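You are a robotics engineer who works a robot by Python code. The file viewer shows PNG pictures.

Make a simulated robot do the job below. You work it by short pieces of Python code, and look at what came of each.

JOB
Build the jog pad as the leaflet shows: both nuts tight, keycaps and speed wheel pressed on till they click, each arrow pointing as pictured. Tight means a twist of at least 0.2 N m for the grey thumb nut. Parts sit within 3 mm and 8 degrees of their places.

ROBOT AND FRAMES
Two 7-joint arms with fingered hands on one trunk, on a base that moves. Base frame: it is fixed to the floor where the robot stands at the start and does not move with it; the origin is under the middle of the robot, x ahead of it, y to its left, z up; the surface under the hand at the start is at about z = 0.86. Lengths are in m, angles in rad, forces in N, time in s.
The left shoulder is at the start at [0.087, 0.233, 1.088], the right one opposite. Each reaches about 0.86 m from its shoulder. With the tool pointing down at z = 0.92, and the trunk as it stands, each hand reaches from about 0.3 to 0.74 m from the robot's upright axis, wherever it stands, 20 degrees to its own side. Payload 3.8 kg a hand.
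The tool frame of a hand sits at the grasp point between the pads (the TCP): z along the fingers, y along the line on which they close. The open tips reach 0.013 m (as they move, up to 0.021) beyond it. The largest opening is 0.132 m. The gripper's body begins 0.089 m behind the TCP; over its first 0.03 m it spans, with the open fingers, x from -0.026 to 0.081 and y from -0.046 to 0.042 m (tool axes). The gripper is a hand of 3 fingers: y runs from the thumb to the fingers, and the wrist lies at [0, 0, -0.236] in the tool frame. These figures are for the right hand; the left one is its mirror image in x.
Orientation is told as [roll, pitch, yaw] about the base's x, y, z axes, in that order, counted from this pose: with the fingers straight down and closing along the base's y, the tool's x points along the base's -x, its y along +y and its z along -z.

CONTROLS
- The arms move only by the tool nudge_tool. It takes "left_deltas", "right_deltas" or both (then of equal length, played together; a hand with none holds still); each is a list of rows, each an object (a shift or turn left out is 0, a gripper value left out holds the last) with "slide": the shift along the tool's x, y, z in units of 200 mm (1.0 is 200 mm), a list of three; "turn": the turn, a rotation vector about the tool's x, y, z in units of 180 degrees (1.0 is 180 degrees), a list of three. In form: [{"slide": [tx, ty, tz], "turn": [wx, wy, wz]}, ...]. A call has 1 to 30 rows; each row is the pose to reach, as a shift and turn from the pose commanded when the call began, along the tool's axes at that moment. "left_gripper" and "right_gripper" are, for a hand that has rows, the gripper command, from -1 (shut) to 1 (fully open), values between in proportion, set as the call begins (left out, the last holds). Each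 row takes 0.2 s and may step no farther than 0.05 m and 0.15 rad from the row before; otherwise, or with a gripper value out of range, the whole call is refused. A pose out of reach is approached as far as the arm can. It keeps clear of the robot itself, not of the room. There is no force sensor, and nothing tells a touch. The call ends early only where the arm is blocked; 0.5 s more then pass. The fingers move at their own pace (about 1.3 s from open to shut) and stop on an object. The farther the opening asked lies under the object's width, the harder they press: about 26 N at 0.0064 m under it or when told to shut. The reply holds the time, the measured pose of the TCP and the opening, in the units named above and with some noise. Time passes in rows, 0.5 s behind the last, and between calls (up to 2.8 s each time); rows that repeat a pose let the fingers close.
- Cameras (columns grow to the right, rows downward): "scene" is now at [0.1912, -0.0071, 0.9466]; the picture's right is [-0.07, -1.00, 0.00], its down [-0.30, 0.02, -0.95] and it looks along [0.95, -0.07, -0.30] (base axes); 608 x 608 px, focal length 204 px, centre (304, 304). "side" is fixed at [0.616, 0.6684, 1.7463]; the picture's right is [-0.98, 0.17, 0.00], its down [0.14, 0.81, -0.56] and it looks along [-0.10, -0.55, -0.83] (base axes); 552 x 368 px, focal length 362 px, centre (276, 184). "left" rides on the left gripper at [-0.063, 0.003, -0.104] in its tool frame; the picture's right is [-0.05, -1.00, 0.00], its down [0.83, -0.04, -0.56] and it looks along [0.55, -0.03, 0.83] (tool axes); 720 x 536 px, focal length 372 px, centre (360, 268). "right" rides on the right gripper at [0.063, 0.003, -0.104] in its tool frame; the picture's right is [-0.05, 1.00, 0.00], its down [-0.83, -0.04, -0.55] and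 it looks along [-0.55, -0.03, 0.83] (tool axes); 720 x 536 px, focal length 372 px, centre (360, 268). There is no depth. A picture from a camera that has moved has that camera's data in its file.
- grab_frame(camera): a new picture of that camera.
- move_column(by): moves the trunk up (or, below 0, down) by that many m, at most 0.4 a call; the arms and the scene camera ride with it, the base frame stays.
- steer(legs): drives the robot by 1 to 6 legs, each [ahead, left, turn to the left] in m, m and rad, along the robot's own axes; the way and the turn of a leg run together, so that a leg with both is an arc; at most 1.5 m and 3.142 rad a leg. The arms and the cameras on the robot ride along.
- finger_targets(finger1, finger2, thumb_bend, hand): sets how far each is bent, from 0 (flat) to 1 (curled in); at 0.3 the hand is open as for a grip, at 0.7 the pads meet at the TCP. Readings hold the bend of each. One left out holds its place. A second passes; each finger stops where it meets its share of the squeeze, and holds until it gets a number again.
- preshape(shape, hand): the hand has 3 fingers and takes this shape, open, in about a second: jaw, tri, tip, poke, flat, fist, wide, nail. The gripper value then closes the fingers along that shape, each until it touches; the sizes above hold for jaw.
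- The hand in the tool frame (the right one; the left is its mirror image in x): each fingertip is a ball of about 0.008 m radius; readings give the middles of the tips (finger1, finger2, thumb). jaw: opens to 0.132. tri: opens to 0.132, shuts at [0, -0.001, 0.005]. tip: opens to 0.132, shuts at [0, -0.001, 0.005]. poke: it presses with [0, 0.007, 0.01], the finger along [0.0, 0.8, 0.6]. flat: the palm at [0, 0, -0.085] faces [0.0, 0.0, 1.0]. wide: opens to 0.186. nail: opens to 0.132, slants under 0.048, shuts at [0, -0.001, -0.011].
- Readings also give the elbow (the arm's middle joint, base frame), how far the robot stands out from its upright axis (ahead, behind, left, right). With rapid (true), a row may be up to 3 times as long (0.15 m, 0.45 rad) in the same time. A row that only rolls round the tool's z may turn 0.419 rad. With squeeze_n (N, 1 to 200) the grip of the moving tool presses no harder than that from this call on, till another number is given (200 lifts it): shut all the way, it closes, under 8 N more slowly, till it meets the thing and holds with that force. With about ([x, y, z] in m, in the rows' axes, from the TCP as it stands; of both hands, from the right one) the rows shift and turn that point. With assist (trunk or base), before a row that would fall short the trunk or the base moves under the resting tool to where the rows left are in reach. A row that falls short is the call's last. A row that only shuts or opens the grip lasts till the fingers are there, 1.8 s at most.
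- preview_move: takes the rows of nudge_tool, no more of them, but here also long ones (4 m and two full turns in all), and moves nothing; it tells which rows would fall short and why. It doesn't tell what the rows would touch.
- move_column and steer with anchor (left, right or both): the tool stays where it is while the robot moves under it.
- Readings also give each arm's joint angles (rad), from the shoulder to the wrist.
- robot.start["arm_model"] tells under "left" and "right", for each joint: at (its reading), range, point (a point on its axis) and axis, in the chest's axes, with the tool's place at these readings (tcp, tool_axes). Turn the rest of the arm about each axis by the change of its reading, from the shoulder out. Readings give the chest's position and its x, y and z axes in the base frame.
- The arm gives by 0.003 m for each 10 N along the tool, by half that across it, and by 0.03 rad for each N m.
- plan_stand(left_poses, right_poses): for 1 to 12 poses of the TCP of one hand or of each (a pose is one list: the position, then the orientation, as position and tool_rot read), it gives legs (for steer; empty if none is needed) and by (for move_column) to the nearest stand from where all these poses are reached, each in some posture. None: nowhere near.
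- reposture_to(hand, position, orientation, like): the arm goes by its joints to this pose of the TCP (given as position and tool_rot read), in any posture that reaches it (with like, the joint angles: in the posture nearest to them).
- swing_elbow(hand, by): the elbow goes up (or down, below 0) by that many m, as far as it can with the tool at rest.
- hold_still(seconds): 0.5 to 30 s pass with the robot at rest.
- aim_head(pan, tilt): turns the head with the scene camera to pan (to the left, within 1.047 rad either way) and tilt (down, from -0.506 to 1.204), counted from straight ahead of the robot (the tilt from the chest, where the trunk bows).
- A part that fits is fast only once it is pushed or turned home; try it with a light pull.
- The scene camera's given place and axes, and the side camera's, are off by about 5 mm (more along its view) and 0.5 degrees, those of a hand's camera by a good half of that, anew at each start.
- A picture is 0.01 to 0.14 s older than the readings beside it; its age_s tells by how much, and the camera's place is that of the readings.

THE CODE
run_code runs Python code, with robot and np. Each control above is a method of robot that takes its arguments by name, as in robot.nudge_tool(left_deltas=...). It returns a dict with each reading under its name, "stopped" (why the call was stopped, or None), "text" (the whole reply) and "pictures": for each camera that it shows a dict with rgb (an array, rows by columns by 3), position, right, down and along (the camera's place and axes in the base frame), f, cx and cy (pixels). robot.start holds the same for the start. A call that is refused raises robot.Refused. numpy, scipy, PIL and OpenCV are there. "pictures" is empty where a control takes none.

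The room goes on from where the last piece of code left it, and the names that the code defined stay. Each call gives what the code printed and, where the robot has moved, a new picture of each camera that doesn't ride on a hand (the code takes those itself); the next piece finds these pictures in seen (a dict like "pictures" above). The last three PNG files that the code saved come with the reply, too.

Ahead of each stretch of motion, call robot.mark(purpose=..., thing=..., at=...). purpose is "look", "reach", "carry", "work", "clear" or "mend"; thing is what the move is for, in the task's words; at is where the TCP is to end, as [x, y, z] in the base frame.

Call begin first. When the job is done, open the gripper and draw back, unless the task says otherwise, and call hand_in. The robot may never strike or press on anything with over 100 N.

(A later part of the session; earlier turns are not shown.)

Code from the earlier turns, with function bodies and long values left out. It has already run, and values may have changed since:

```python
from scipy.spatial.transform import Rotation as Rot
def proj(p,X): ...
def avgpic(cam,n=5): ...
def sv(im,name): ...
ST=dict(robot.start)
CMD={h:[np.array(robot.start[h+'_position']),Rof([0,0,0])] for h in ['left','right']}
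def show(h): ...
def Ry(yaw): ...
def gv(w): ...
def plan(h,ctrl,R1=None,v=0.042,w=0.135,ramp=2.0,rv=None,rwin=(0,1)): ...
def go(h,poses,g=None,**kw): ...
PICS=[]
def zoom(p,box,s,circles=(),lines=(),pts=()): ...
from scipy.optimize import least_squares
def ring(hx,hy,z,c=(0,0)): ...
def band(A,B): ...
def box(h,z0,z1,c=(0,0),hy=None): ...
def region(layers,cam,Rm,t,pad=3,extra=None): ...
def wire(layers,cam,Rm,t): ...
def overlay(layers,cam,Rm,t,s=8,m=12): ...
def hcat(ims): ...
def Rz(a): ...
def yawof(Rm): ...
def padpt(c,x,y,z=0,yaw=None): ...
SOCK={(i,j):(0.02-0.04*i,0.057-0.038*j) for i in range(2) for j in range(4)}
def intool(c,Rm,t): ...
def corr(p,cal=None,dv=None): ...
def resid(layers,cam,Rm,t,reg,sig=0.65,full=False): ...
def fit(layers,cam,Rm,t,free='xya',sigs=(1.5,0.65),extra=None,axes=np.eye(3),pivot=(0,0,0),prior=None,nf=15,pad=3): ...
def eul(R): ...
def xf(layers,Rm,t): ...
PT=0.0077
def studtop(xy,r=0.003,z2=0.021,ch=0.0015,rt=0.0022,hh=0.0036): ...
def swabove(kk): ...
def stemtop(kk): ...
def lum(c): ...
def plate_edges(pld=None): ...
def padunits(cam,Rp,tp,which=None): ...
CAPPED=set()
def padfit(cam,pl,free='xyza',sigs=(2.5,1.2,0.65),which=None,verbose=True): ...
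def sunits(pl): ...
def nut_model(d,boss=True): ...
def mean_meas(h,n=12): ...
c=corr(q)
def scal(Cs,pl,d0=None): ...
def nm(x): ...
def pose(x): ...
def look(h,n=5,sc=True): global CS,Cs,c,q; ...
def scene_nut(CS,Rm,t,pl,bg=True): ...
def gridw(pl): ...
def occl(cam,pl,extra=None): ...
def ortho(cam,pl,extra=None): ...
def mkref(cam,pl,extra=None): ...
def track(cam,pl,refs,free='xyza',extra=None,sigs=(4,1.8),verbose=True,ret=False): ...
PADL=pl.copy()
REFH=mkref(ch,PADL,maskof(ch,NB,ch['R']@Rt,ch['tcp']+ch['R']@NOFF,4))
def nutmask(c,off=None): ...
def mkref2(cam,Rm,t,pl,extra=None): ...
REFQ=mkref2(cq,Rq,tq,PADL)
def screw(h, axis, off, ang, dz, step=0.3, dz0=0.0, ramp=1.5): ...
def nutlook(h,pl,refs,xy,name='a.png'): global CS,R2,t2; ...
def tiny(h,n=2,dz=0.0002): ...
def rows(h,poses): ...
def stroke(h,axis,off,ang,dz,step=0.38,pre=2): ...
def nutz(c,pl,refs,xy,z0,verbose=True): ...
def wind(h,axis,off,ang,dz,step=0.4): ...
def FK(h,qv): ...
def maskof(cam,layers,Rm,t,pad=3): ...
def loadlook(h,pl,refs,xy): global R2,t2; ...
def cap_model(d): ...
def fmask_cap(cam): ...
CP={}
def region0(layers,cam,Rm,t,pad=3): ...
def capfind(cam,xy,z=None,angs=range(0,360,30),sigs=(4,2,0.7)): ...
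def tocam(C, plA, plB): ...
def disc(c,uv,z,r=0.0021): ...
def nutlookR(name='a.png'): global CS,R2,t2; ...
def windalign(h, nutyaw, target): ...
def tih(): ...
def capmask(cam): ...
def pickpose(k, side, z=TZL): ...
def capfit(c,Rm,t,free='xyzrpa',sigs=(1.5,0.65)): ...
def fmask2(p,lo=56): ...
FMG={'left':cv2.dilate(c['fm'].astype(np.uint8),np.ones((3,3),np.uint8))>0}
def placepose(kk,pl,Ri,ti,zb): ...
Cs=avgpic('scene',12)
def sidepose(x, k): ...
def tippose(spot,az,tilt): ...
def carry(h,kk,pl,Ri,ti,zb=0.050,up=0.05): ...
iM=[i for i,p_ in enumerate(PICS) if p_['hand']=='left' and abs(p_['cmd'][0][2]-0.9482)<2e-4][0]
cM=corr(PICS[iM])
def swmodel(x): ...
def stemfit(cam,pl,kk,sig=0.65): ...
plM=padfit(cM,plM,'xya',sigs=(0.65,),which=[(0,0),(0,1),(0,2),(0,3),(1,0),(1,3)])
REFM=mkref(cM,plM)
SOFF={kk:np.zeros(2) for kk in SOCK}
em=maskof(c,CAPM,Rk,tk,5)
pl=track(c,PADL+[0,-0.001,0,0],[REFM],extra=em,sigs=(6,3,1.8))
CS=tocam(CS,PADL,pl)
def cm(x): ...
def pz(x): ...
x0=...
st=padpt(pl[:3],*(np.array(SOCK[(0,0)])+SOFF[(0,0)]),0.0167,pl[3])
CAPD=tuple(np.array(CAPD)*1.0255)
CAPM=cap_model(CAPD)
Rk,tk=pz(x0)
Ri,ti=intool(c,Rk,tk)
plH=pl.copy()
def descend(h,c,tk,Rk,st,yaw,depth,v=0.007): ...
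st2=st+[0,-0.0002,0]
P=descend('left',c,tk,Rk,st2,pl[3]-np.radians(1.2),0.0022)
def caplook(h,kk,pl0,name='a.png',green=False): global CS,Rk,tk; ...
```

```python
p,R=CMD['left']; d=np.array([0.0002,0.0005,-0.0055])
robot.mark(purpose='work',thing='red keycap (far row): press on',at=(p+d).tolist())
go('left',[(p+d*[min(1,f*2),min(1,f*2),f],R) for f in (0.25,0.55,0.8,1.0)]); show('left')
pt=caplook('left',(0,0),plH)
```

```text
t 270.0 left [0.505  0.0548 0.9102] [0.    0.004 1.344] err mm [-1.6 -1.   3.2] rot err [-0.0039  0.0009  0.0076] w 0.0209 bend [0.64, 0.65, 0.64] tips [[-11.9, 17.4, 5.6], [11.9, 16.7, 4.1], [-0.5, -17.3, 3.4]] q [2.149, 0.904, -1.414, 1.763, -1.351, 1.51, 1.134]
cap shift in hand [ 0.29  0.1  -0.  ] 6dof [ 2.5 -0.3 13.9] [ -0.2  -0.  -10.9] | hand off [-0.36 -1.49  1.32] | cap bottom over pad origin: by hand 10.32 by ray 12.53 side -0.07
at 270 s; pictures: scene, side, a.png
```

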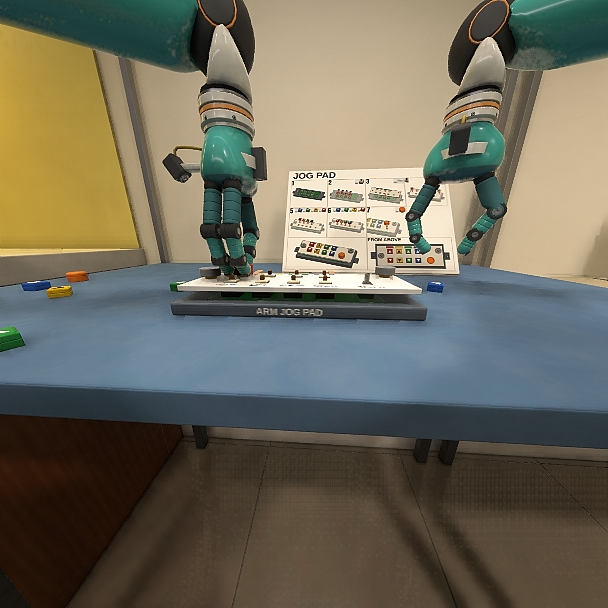

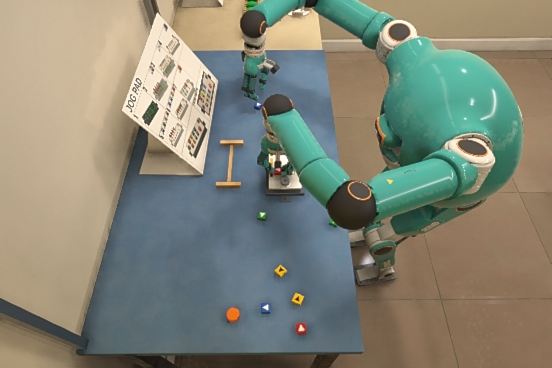

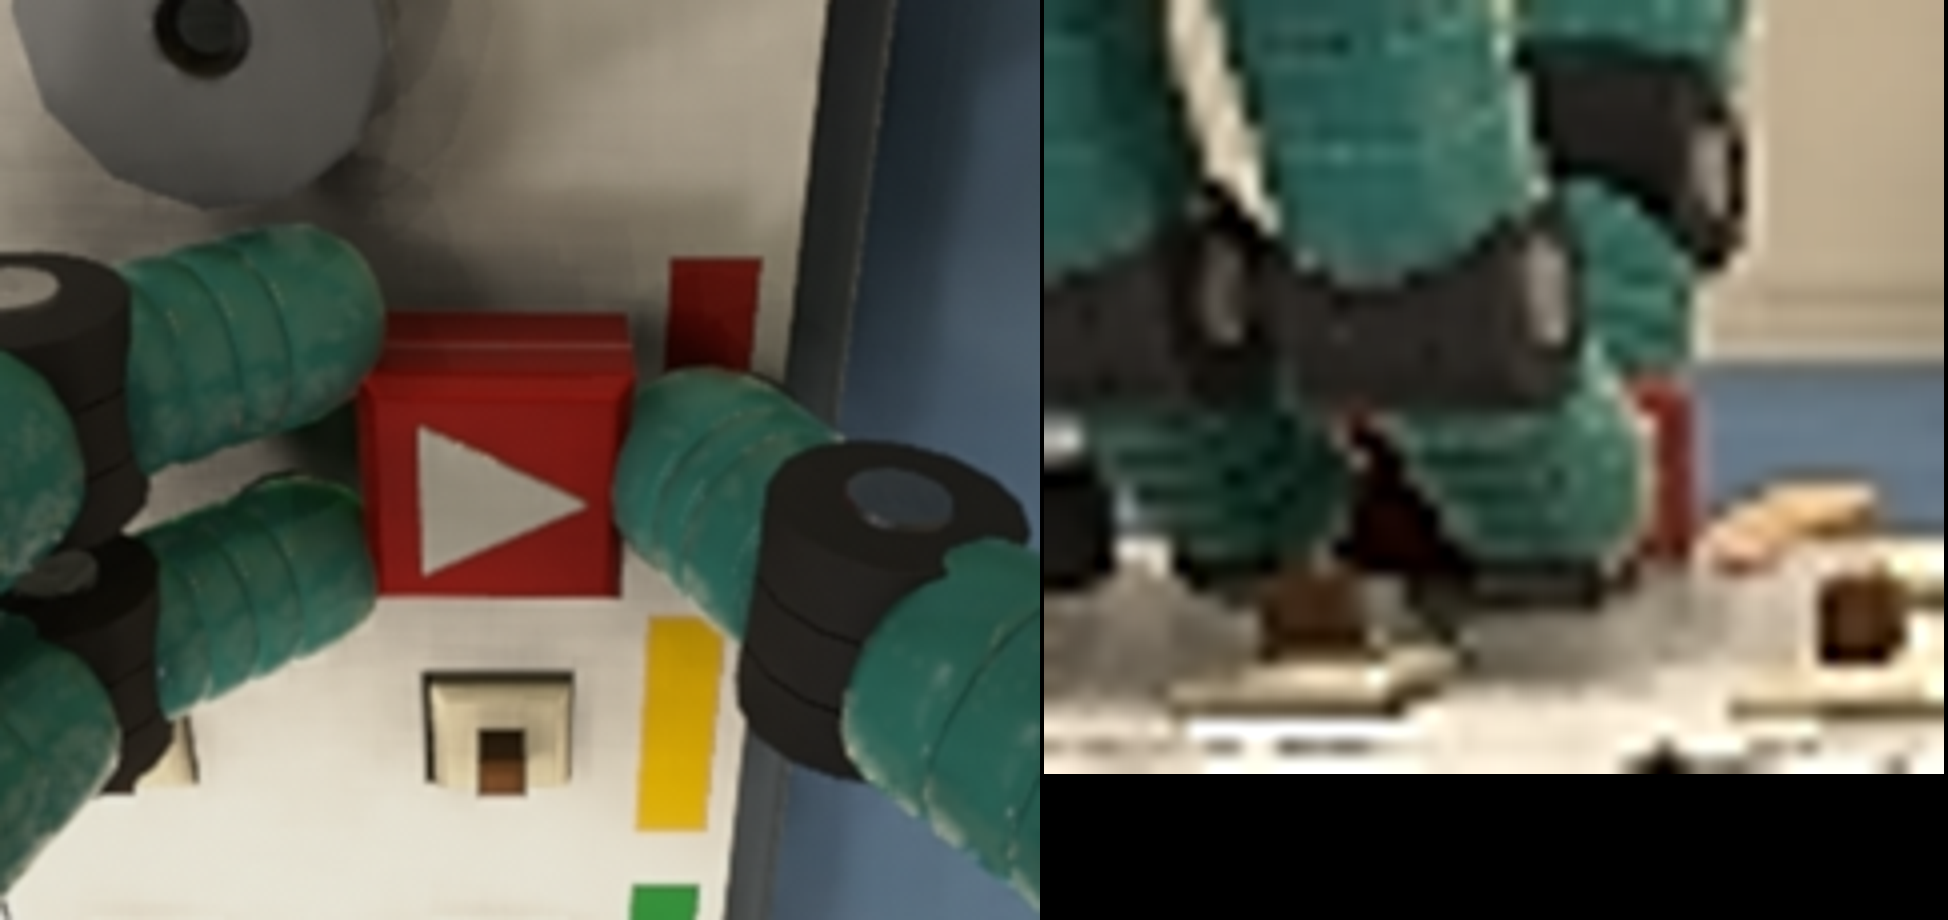

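```python
p,R=CMD['left']; d=np.array([0,-0.0004,-0.003])
go('left',[(p+d*f,R) for f in (0.1,0.4,0.75,1.0)],g=gv(0.014),squeeze_n=15); show('left')
pt=caplook('left',(0,0),plH)
```

```text
t 271.0 left [0.5049 0.0548 0.9086] [0.    0.004 1.343] err mm [-1.7 -0.6  4.6] rot err [-0.0039  0.0009  0.0066] w 0.0206 bend [0.65, 0.65, 0.64] tips [[-12.1, 16.4, 4.3], [11.7, 16.8, 4.8], [-0.2, -15.9, 3.0]] q [2.145, 0.904, -1.414, 1.763, -1.353, 1.508, 1.133]
cap shift in hand [ 1.18  0.44 -0.  ] 6dof [ 2.7  0.  13. ] [  0.1   0.1 -10.4] | hand off [-0.22 -1.    3.44] | cap bottom over pad origin: by hand 9.44 by ray 12.83 side -0.31
at 271 s; pictures: scene, side, a.png
```

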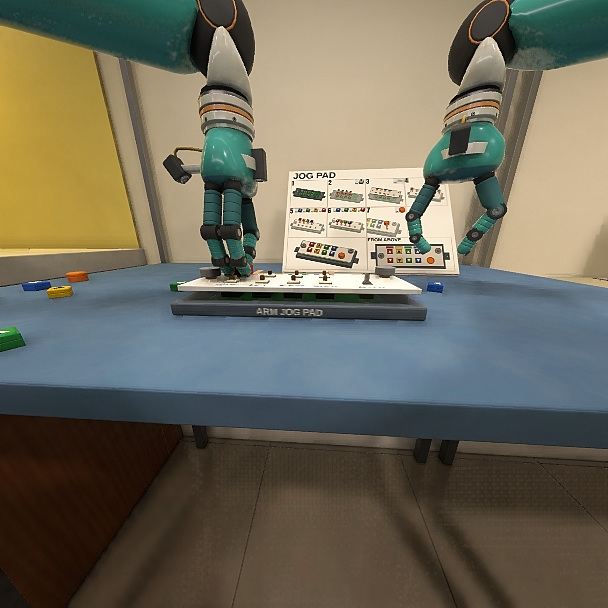

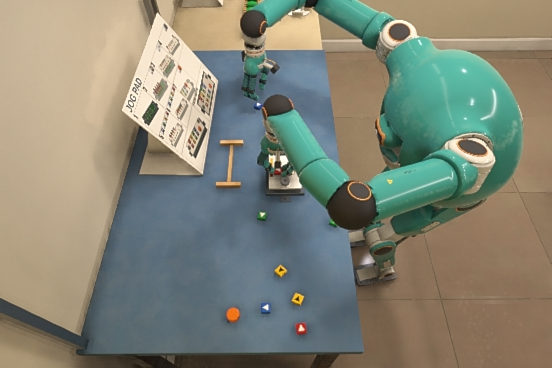

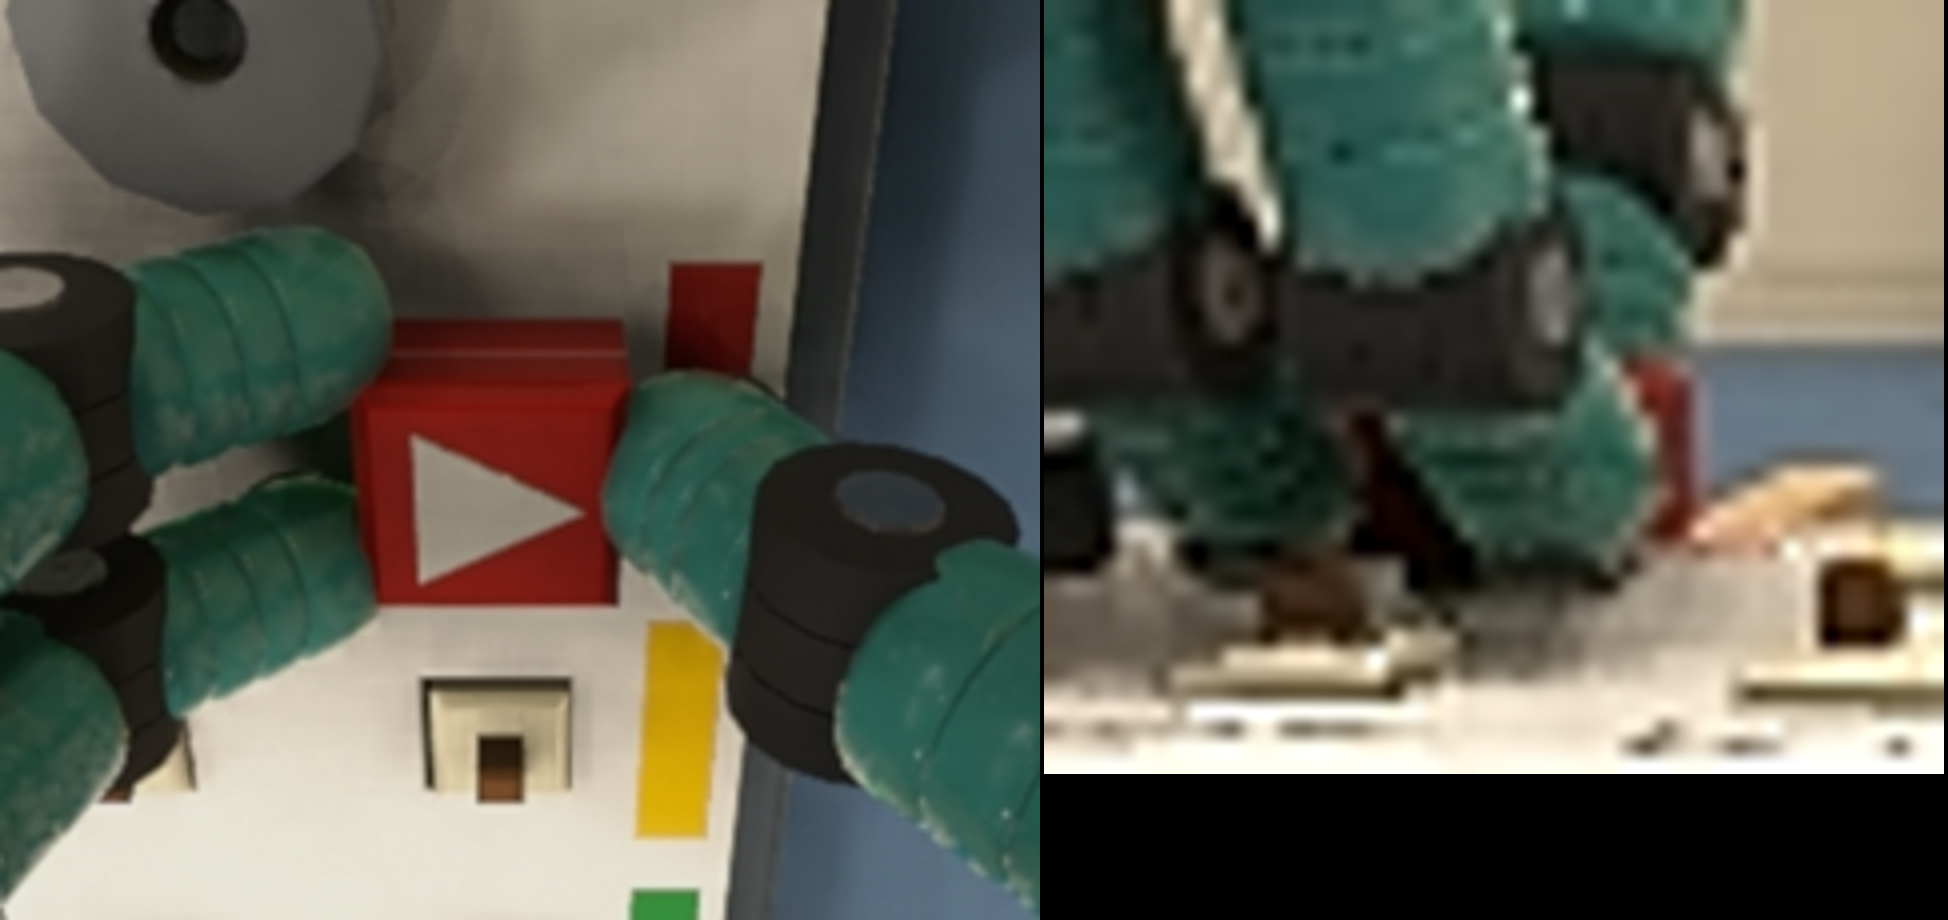

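```python
p,R=CMD['left']; d=np.array([0,0,0.0058])
robot.mark(purpose='work',thing='red keycap (far row): light pull',at=(p+d).tolist())
go('left',[(p+d*f,R) for f in (0.4,0.8,1.0)]); show('left')
pt=caplook('left',(0,0),plH)
```

```text
t 272.0 left [0.5061 0.0546 0.9106] [0.002 0.003 1.344] err mm [-0.5 -0.8  0.8] rot err [-0.0025  0.0026  0.0076] w 0.0186 bend [0.64, 0.65, 0.65] tips [[-11.0, 17.4, 4.8], [11.7, 16.8, 4.8], [-0.2, -17.4, 3.8]] q [2.149, 0.904, -1.412, 1.763, -1.349, 1.513, 1.133]
cap shift in hand [ 0.17  0.29 -0.  ] 6dof [ 2.9 -0.3 14.7] [-0.3 -0.5 -9.8] | hand off [-0.51 -0.88 -0.73] | cap bottom over pad origin: by hand 11.07 by ray 12.81 side -0.44
at 272 s; pictures: scene, side, a.png
```

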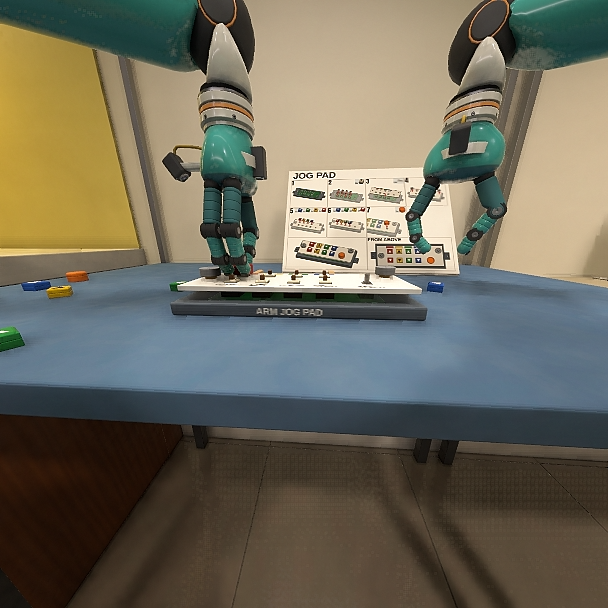

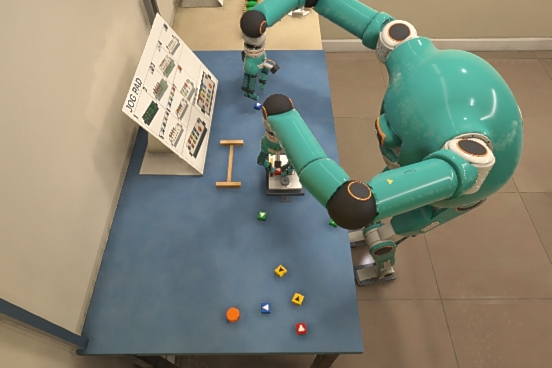

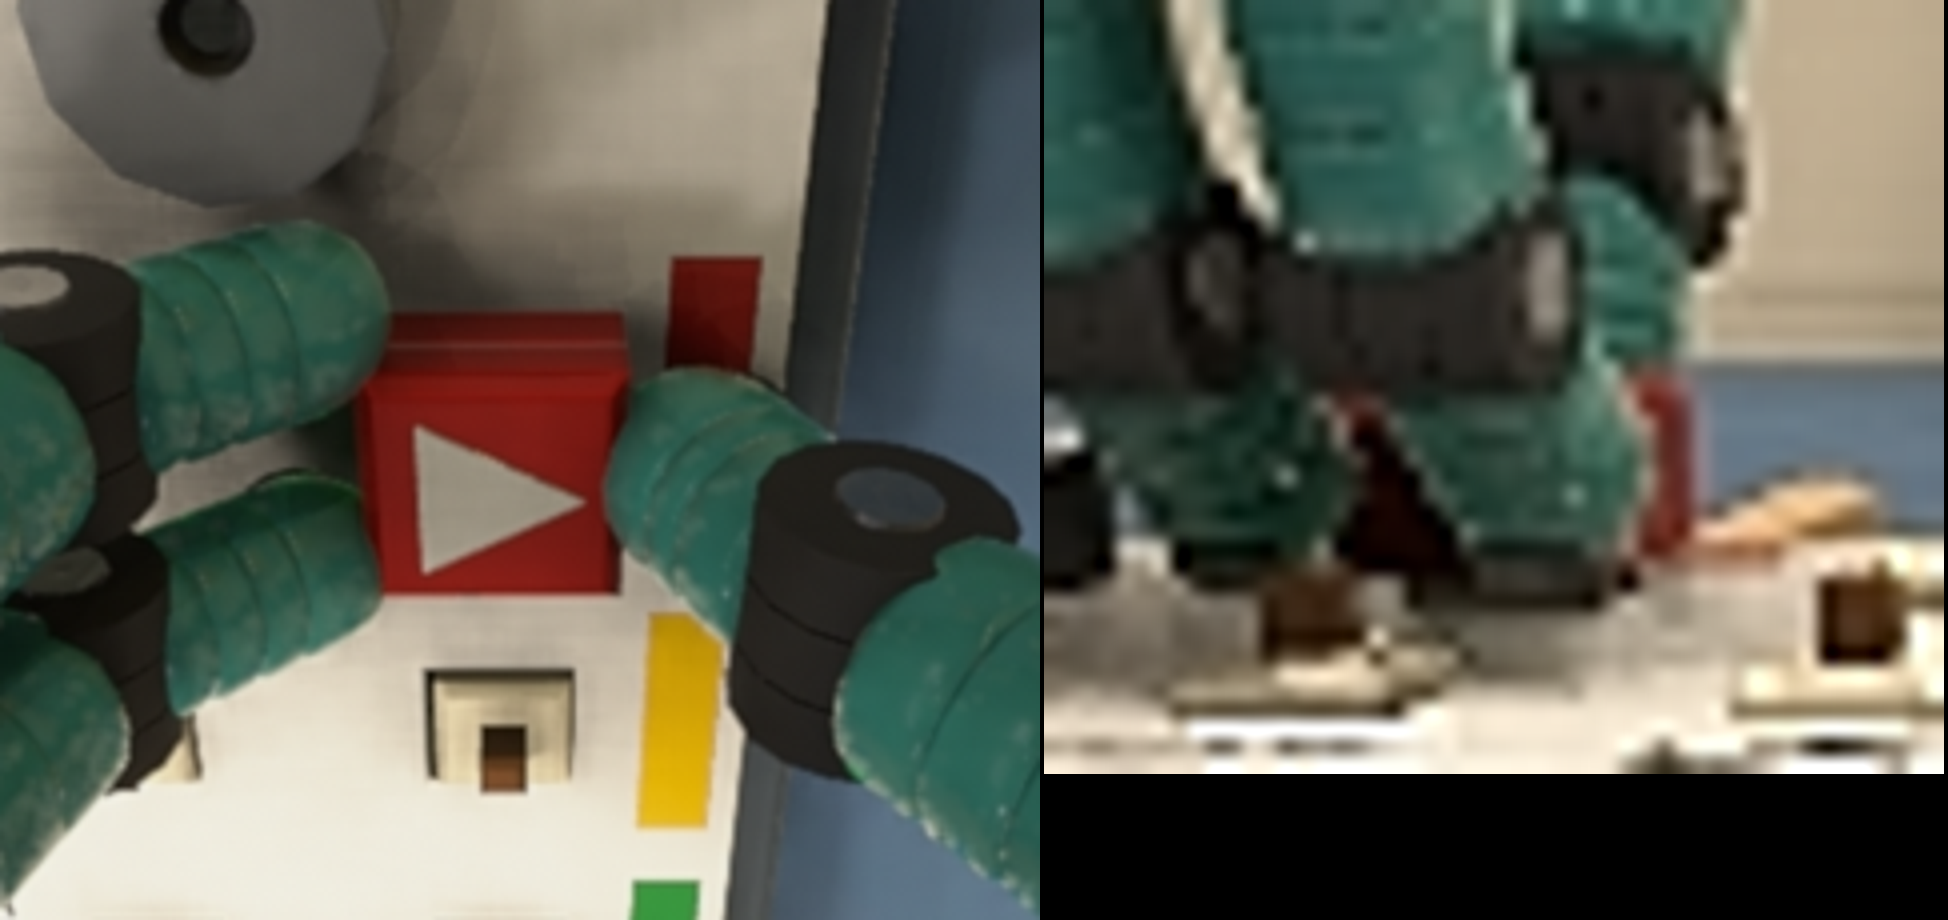

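```python
p,R=CMD['left']; d=np.array([0,0,0.0014])
go('left',[(p+d*f,R) for f in (0.6,1.0)]); show('left')
pt=caplook('left',(0,0),plH)
```

```text
t 272.9 left [0.5063 0.0547 0.9111] [0.002 0.003 1.344] err mm [-0.3 -0.7 -0.1] rot err [-0.0025  0.0026  0.0076] w 0.0185 bend [0.65, 0.65, 0.65] tips [[-11.0, 17.4, 4.8], [11.7, 16.8, 4.8], [-0.1, -17.5, 2.8]] q [2.149, 0.904, -1.412, 1.763, -1.347, 1.513, 1.133]
cap shift in hand [ 0.06  0.31 -0.  ] 6dof [ 3.1 -0.2 15. ] [-0.8 -0.4 -9.8] | hand off [-0.34 -0.76 -1.59] | cap bottom over pad origin: by hand 11.61 by ray 12.92 side -0.32
at 273 s; pictures: scene, side, a.png
```

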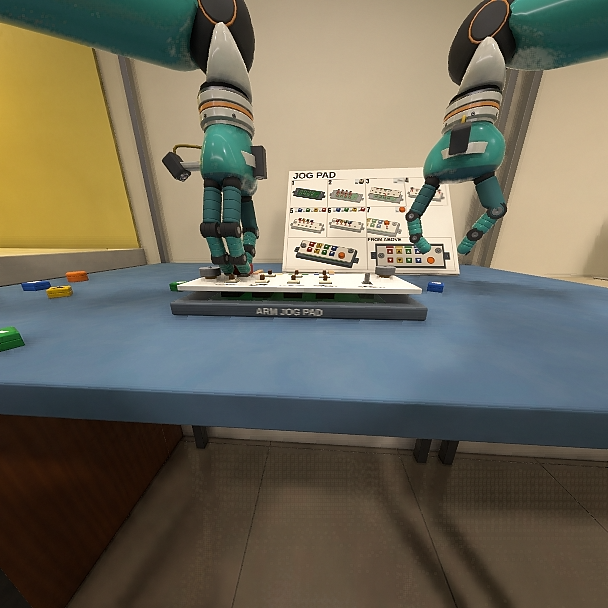

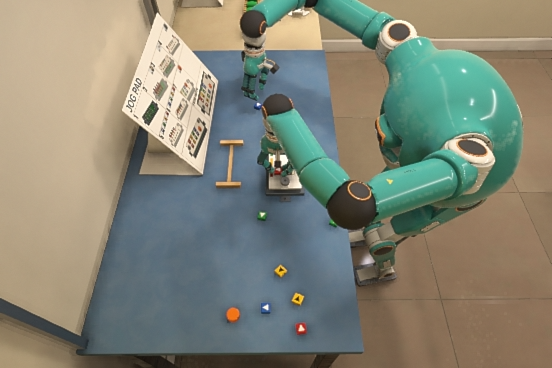

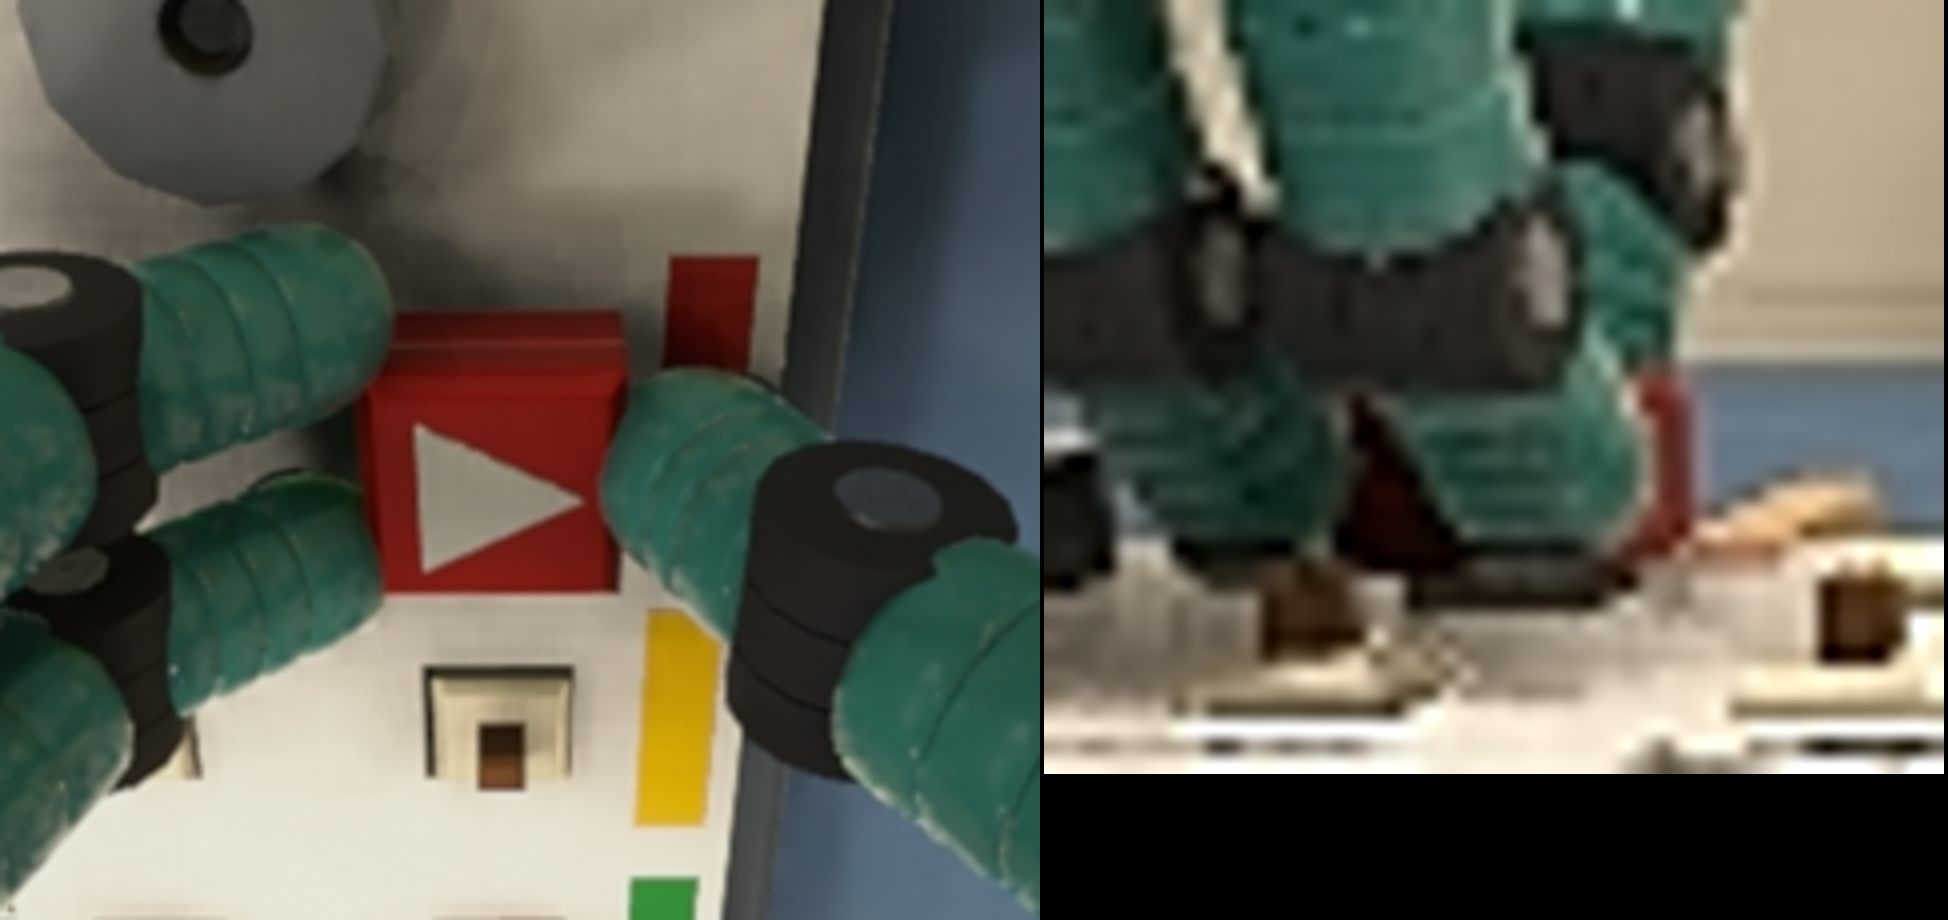

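```python
CAPPED.add((0,0))
iG=[i for i,p_ in enumerate(PICS) if p_['hand']=='left' and abs(p_['cmd'][0][2]-0.8737)<1.5e-4]; cg=corr(PICS[iG[0]]); cg['fm']=fmask2(cg)
print('deep grip as the new model sees it:'); _=capfit(cg,Rz(np.radians(30.7)),np.array([0.5137,0.2518,0.860]),'xyza')
CP['y1'][:2]=[0.552,0.3372]
def leave(h,n=2):
    p,R=CMD[h]; return [(p+np.array([0,0,-0.0004*(i+1)]),R) for i in range(n)]
def chain(h,first,fn):
    sav=[CMD[h][0].copy(),CMD[h][1].copy()]; CMD[h]=[first[-1][0].copy(),first[-1][1].copy()]
    try: P=first+fn()
    finally: CMD[h]=sav
    return P
def reachplan(h,k,side,z=0.8775,rv=None):
    R1=Ry(CP[k][2]+np.radians(side)); pg=np.r_[CP[k][:2],z]; p=CMD[h][0]; d=(pg-p)*[1,1,0]; L=np.linalg.norm(d); d/=L
    return plan(h,[p+[0,0,0.06],p+d*L*0.05+[0,0,0.075],np.r_[(pg-d*L*0.1)[:2],0.965],pg+[0,0,0.06],pg],R1,v=0.036,w=0.135,rwin=(0.06,0.88),rv=rv)
P=chain('left',leave('left'),lambda:reachplan('left','y1',90)); print(len(P)); print(np.array([p for p,_ in P]))
```

```text
deep grip as the new model sees it:
cap [0.5143 0.2508 0.8595] [ 0.   0.  30.8] in tool [ 1.9   0.44 14.15] 6.6
14
[[0.5066 0.0554 0.9108]
 [0.5066 0.0554 0.9104]
 [0.5067 0.0556 0.9196]
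 [0.508  0.0636 0.945 ]
 [0.5129 0.0944 0.9615]
 [0.5186 0.1295 0.9659]
 [0.5243 0.165  0.9656]
 [0.53   0.2003 0.9625]
 [0.5356 0.2353 0.9569]
 [0.5411 0.2697 0.9482]
 [0.5464 0.3026 0.9348]
 [0.5507 0.3292 0.9116]
 [0.552  0.3369 0.8863]
 [0.552  0.3372 0.8775]]
at 273 s; pictures: none, as the robot has not moved
```

```python
def reachplan(h,k,side,z=0.8775,rv=None):
    R1=Ry(CP[k][2]+np.radians(side)); pg=np.r_[CP[k][:2],z]; p=CMD[h][0]; d=(pg-p)*[1,1,0]; L=np.linalg.norm(d); d/=L
    return plan(h,[p+[0,0,0.05],p+[0,0,0.06],np.r_[(p+d*L*0.5)[:2],0.975],pg+[0,0,0.08],pg+[0,0,0.05],pg+[0,0,0.03],pg],R1,v=0.04,w=0.14,ramp=2.5,rwin=(0.06,0.86),rv=rv)
def fmaskc(c,k):
    return FMO[c['raw']['hand']] if k[0]=='g' else fmask2(c)
def pregrasp(h,k,name='a.png'):
    global Rk,tk
    look(h); c['fm']=fmask2(c) if k[0]!='g' else fmask2(c,72)
    z0=c['tcp'][2]-0.017
    Rk,tk,e,o=capfind(c,CP[k],z0,angs=np.degrees(CP[k][2])+np.array([0,90,180,270])); print('arrow check',round(e,1),o)
    Rk,tk,e=fit(CAPM,c,Rk,tk,'xyza',sigs=(1.2,0.65)); Ri_,ti_=intool(c,Rk,tk)
    print('cap',tk,eul(Rk)[2],'in tool',(ti_*1000).round(2),'rel yaw',round((eul(Rk)[2]-yawof(c['R'])+180+180)%360-180,1),round(e,1))
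    return zoom(c,(240,150,480,350),4,lines=wire(CAPM,c,Rk,tk))
P=chain('left',leave('left'),lambda:reachplan('left','y1',90)); print(len(P))
robot.mark(purpose='reach',thing='yellow keycap (far row)',at=P[-1][0].tolist())
go('left',P,g=gv(0.033)); show('left')
im=pregrasp('left','y1'); Cs=avgpic('scene',10); CS=scal(Cs,PADL)
ims=[zoom(CS,(212,258,262,288),20,lines=wire(CAPM,CS,Rz(PADL[3]),padpt(PADL[:3],*SOCK[(0,0)],0.011,PADL[3])))]
sv(hcat([im]+ims),'a.png')
```

```text
14
t 277.0 left [0.5501 0.3368 0.8776] [0.005 0.002 2.169] err mm [-1.9 -0.4  0.1] rot err [-0.0045  0.003   0.0054] w 0.0325 bend [0.6, 0.6, 0.6] tips [[-12.1, 23.2, 6.2], [12.1, 25.2, 5.3], [-0.3, -26.5, 3.9]] q [1.983, 1.515, -1.506, 1.738, -1.361, 1.435, 1.283]
arrow check 9.9 [20.8, 21.7, 23.3]
cap [0.5532 0.3372 0.8592] 33.5 in tool [ 0.69 -1.02 18.29] rel yaw -90.5 9.6
scene [ 4.5  1.3 -3.7 -1.5  4.8 -8.1] 23.5
at 277 s; pictures: scene, side, a.png
```

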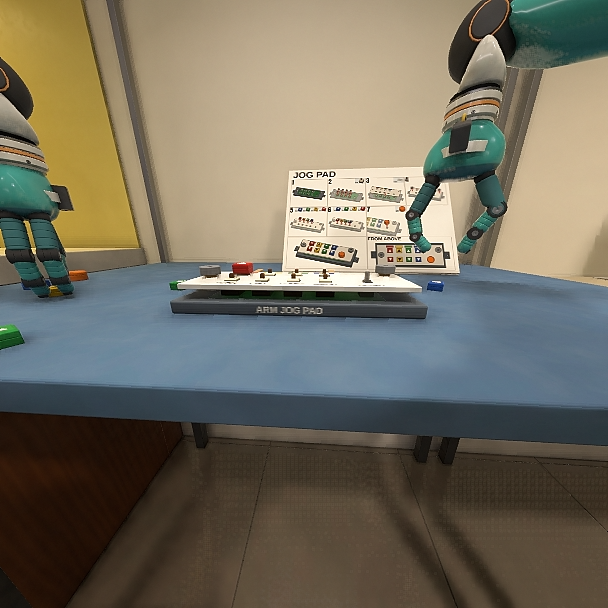

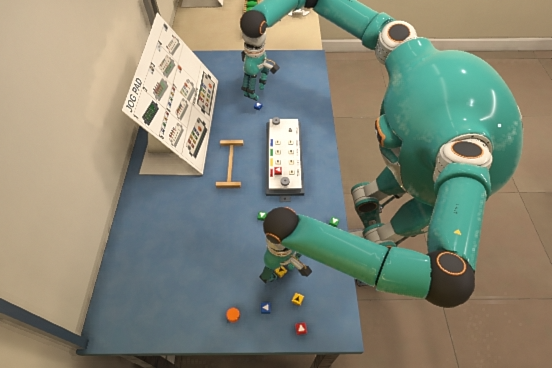

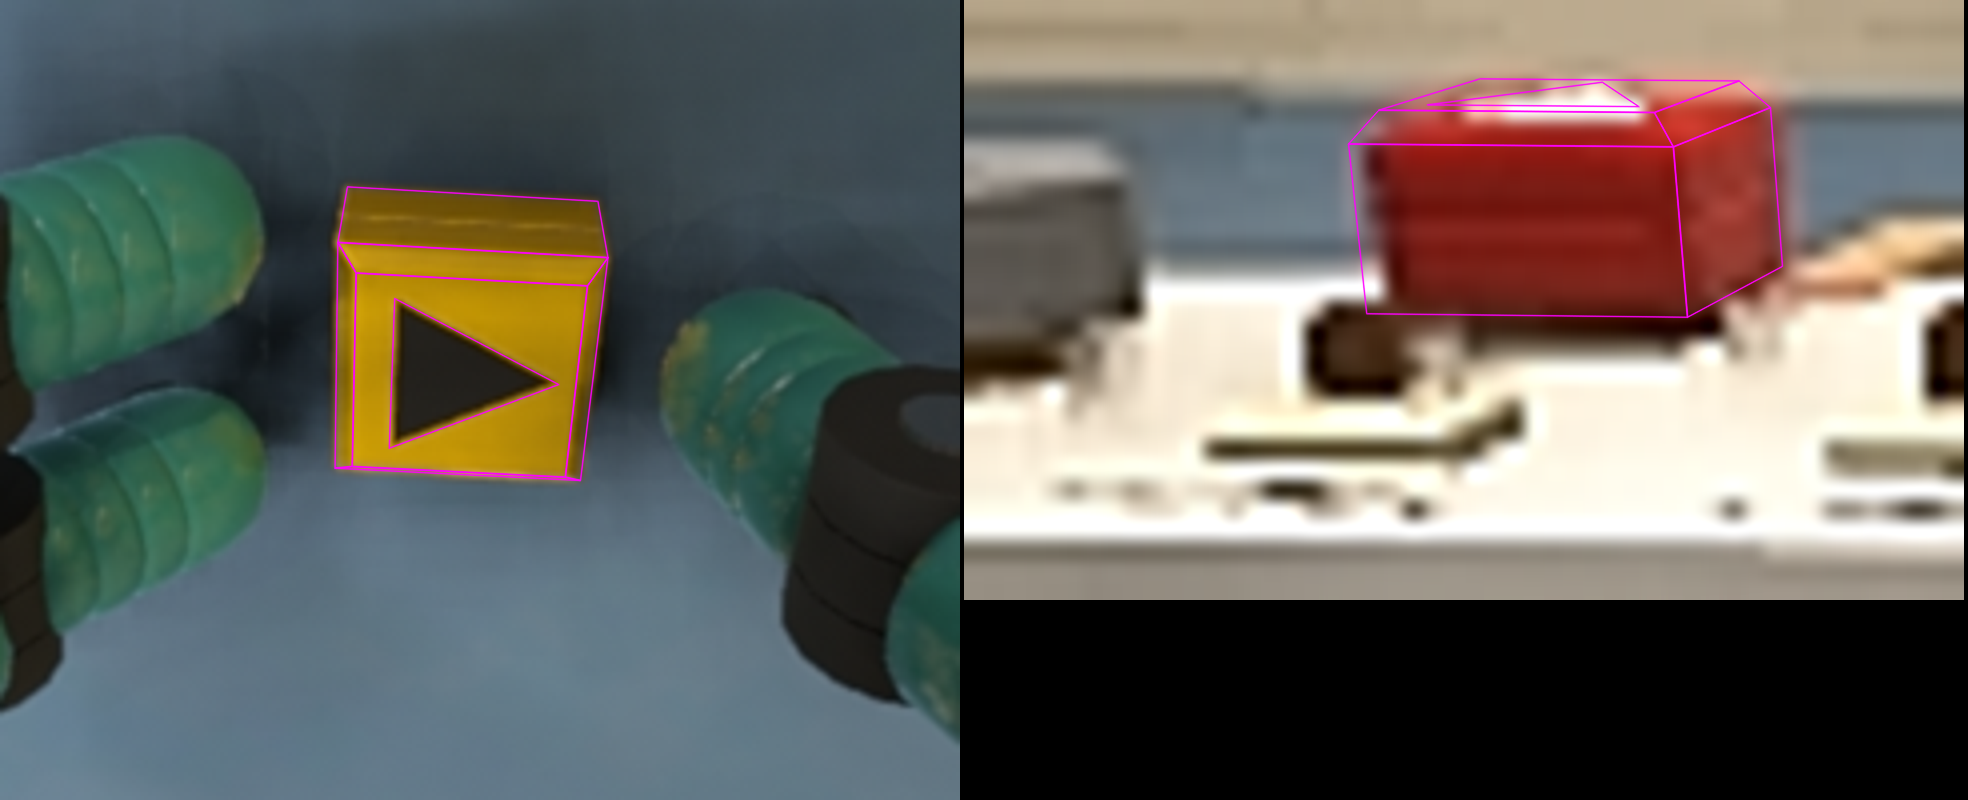

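```python
def grasp(h,k,ztool=14.0,zmin=0.8728):
    global Rk,tk,Ri,ti
    p,R=CMD[h]; ti_=intool(c,Rk,tk)[1]; rel=np.radians((eul(Rk)[2]-yawof(c['R'])+45)%90-45)
    dz=min(ti_[2]-ztool*1e-3,p[2]-zmin); d=R@np.array([ti_[0]-0.0002,ti_[1]-0.0002,dz])
    go(h,[(p+d*f,Rz(rel*f)@R) for f in (0.45,0.85,1.0)],g=gv(0.027))
    p,R=CMD[h]; go(h,[(p+np.array([0,0,-0.0001])*i,R) for i in (1,2,3)],g=gv(0.016),squeeze_n=8); show(h)
    look(h,sc=False); c['fm']=fmask2(c) if k[0]!='g' else FMG[h]
    Rk,tk=capfit(c,Rk,tk); Ri,ti=intool(c,Rk,tk)
    ok=abs(ti[0])<0.0022 and ti[2]<0.0152 and 0.018<ST[h+'_gripper_width']<0.024 and np.abs(eul(Rk)[:2]).max()<3.5
    print('grip ok',ok); return ok
def hover(h,kk,pl0,green=False,name='a.png'):
    global Rk,tk,Ri,ti,CS,pl,st
    look(h,6); c['fm']=FMG[h] if green else fmask2(c)
    Rk,tk=capfit(c,c['R']@Ri,c['tcp']+c['R']@ti)
    pl=track(c,pl0,[REFM],extra=maskof(c,CAPM,Rk,tk,5),sigs=(6,3,1.8))
    CS=tocam(scal(Cs,PADL),PADL,pl); CS['fm']=fmask2(CS,74 if green else 60)
    x0=np.r_[tk*1000,eul(Rk)]
    pz=lambda x:(Rot.from_euler('xyz',x[3:6],degrees=True).as_matrix(),x[:3]*1e-3)
    for sig in (1.0,0.6):
        regs=[region(CAPM,cam,*pz(x0),pad=3) for cam in (c,CS)]
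        s=least_squares(lambda x:np.r_[np.concatenate([w*resid(CAPM,cam,*pz(x),r,sig) for cam,r,w in zip((c,CS),regs,(1,2.5))]),x[3:5]*40],x0,loss='soft_l1',f_scale=15,x_scale=0.5,max_nfev=30); x0=s.x
    Rk,tk=pz(x0); Ri,ti=intool(c,Rk,tk)
    st=padpt(pl[:3],*(np.array(SOCK[kk])+SOFF[kk]),0.0167,pl[3])
    fm=c['fm']; c['fm']=fm|maskof(c,CAPM,Rk,tk,2); sf=stemfit(c,pl,kk); c['fm']=fm
    print('two views',x0.round(2),'in tool',(ti*1000).round(2),'| stem-cap',((st-tk)*1000).round(2),'| stem seen',sf,'ref',(SOFF[kk]*1000).round(2))
    uv=proj(CS,st); W=wire(stemtop(kk),c,Rz(pl[3]),pl[:3])
    sv(hcat([zoom(c,(280,165,420,300),6,lines=wire(CAPM,c,Rk,tk)+W),zoom(CS,(uv[0]-25,uv[1]-42,uv[0]+25,uv[1]+8),17,lines=wire(CAPM,CS,Rk,tk)+wire(stemtop(kk),CS,Rz(pl[3]),pl[:3]))]),name)
    return sf
if grasp('left','y1'):
    P=carry('left',(0,1),PADL,Ri,ti,zb=0.049,up=0.06); print(len(P))
    robot.mark(purpose='carry',thing='yellow keycap (far row)',at=(P[-1][0]-[0,0,0.038]).tolist())
    go('left',P); show('left'); sf=hover('left',(0,1),plM)
```

```text
t 279.0 left [0.5512 0.3366 0.8742] [0.004 0.003 2.162] err mm [-2.1 -0.9  1.3] rot err [-0.0047  0.0017  0.0065] w 0.0197 bend [0.64, 0.65, 0.64] tips [[-11.7, 18.2, 4.6], [12.2, 17.7, 5.5], [0.2, -18.0, 3.9]] q [1.976, 1.51, -1.508, 1.735, -1.367, 1.426, 1.276]
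cap [0.5538 0.3378 0.858 ] [ 1.2 -0.7 33.7] in tool [ 0.   -0.64 14.91] 10.1
grip ok True
13
t 282.1 left [0.5    0.0175 0.9491] [-0.005  0.005  1.396] err mm [0.8 0.5 1.1] rot err [-0.0058 -0.004   0.0028] w 0.0195 bend [0.64, 0.65, 0.64] tips [[-11.3, 17.4, 5.0], [12.2, 17.7, 5.5], [-0.5, -18.0, 3.5]] q [2.234, 0.812, -1.393, 1.682, -1.288, 1.557, 1.223]
cap [0.5002 0.0172 0.9339] [ 1.4 -1.1 -9.6] in tool [-0.38 -0.93 14.11] 18.5
track [ 476.16    1.74  884.04 -171.97] [0. 0.] 88 0.132
scene [ 4.8  1.2 -3.8 -1.7  4.9 -8. ] 22.6
two views [500.29  17.13 933.73   1.29  -1.54  -9.44] in tool [-0.28 -1.01 14.28] | stem-cap [ -1.19  -0.16 -32.99] | stem seen (array([ 0.206 , -0.8712, -2.0571]), np.float64(4.4468498526724165)) ref [-0.   -0.07]
at 282 s; pictures: scene, side, a.png
```

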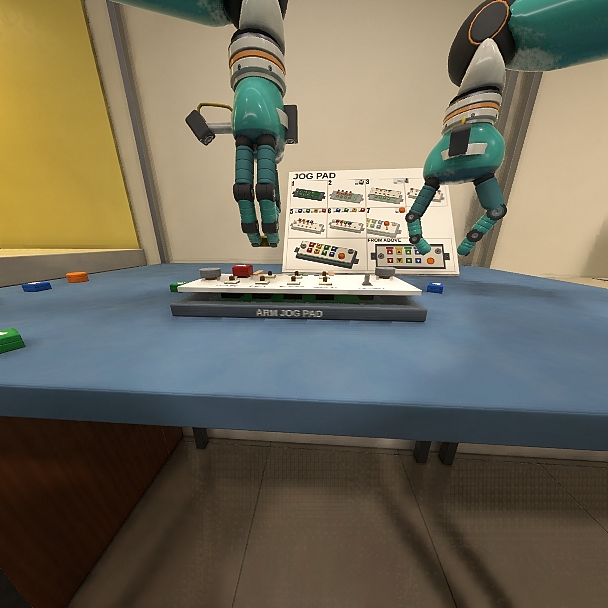

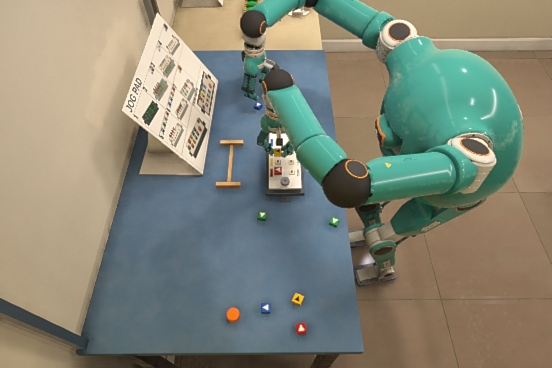

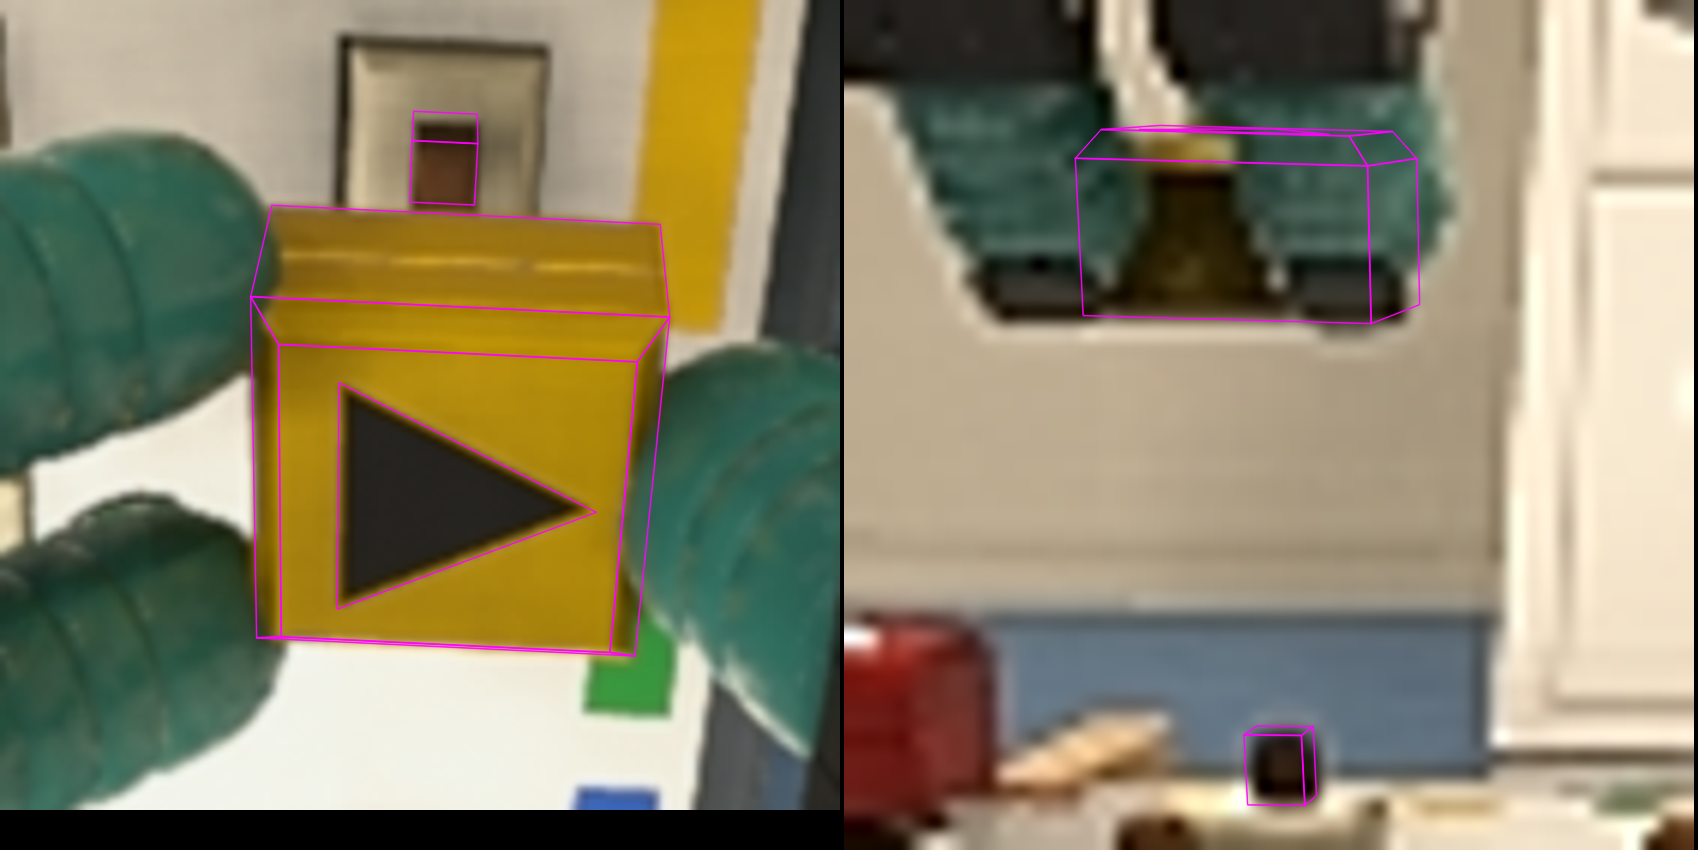

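```python
def stemtarget(kk,sf,bias=(0,-0.0002)):
    return padpt(pl[:3],SOCK[kk][0]+sf[0][0]*1e-3+bias[0],SOCK[kk][1]+sf[0][1]*1e-3+bias[1],0.0167,pl[3])
def enter(h,kk,sf,green=False,bias=(0,-0.0002)):
    global plH
    plH=pl.copy(); yaw=pl[3]+np.radians(np.clip(sf[0][2]*0.5,-1.2,1.2))+(0 if kk[0]==0 else np.pi)
    P=descend(h,c,tk,Rk,stemtarget(kk,sf,bias),yaw,0.0022)
    go(h,P); show(h); pt=caplook(h,kk,plH,green=green)
    dz=(plH[2]-pt[2]); sh=np.linalg.norm((intool(c,Rk,tk)[1]-ti)[:2])
    print('entered free?',round(dz*1000,2),round(sh*1000,2)); return dz<0.0009 and sh<0.0005
def presspull(h,kk,what,green=False,press=0.0075,pull=0.0063):
    p,R=CMD[h]; d=np.array([0,0,-press])
    robot.mark(purpose='work',thing=what+': press on',at=(p+d).tolist())
    go(h,[(p+d*f,R) for f in (0.15,0.4,0.65,0.85,1.0)],g=gv(0.0145),squeeze_n=13); show(h); pt=caplook(h,kk,plH,'b.png',green=green)
    p,R=CMD[h]; d=np.array([0,0,pull])
    robot.mark(purpose='work',thing=what+': light pull',at=(p+d).tolist())
    go(h,[(p+d*f,R) for f in (0.4,0.8,1.0)]); show(h); pt=caplook(h,kk,plH,'c.png',green=green)
if enter('left',(0,1),sf): presspull('left',(0,1),'yellow keycap (far row)')
```

```text
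move mm [ -1.16  -1.15 -35.19] turn -1.44
t 284.0 left [0.4966 0.0157 0.9141] [-0.006  0.002  1.368] err mm [-1.5 -0.2  1.3] rot err [-0.0032 -0.0055 -0.0001] w 0.0195 bend [0.64, 0.65, 0.64] tips [[-11.3, 17.4, 5.0], [12.2, 17.7, 5.5], [0.1, -16.4, 4.3]] q [2.182, 0.798, -1.419, 1.712, -1.344, 1.508, 1.22]
cap shift in hand [-0.01  0.06 -0.  ] 6dof [-0.2 -0.8 14.8] [  2.1  -0.4 -11.2] | hand off [-0.8   0.75  0.15] | cap bottom over pad origin: by hand 14.65 by ray 15.76 side -1.14
entered free? 0.15 0.06
t 285.3 left [0.4971 0.0151 0.9085] [-0.006  0.002  1.368] err mm [-1.  -0.8  3.2] rot err [-0.0032 -0.0055 -0.0001] w 0.019 bend [0.65, 0.65, 0.64] tips [[-11.3, 17.4, 5.0], [12.3, 15.6, 4.8], [0.1, -16.4, 4.3]] q [2.173, 0.794, -1.422, 1.714, -1.353, 1.501, 1.22]
cap shift in hand [ 0.33 -0.34 -0.  ] 6dof [ 0.2 -1.  14.5] [  1.1   0.  -11.4] | hand off [-0.55  0.27  2.17] | cap bottom over pad origin: by hand 9.17 by ray 11.58 side -0.44
t 286.2 left [0.4965 0.0149 0.9116] [-0.002  0.002  1.367] err mm [-1.6 -1.  -0. ] rot err [-0.0024 -0.0016 -0.0011] w 0.0191 bend [0.65, 0.65, 0.64] tips [[-11.3, 17.4, 5.0], [12.3, 15.6, 4.8], [0.3, -17.9, 4.1]] q [2.176, 0.796, -1.421, 1.712, -1.349, 1.506, 1.22]
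cap shift in hand [-0.36 -0.39 -0.  ] 6dof [ 0.1 -1.1 15.5] [  1.6   0.5 -11.3] | hand off [-0.69  0.42 -2.81] | cap bottom over pad origin: by hand 10.49 by ray 11.58 side -0.52
at 286 s; pictures: scene, side, a.png, b.png, c.png
```

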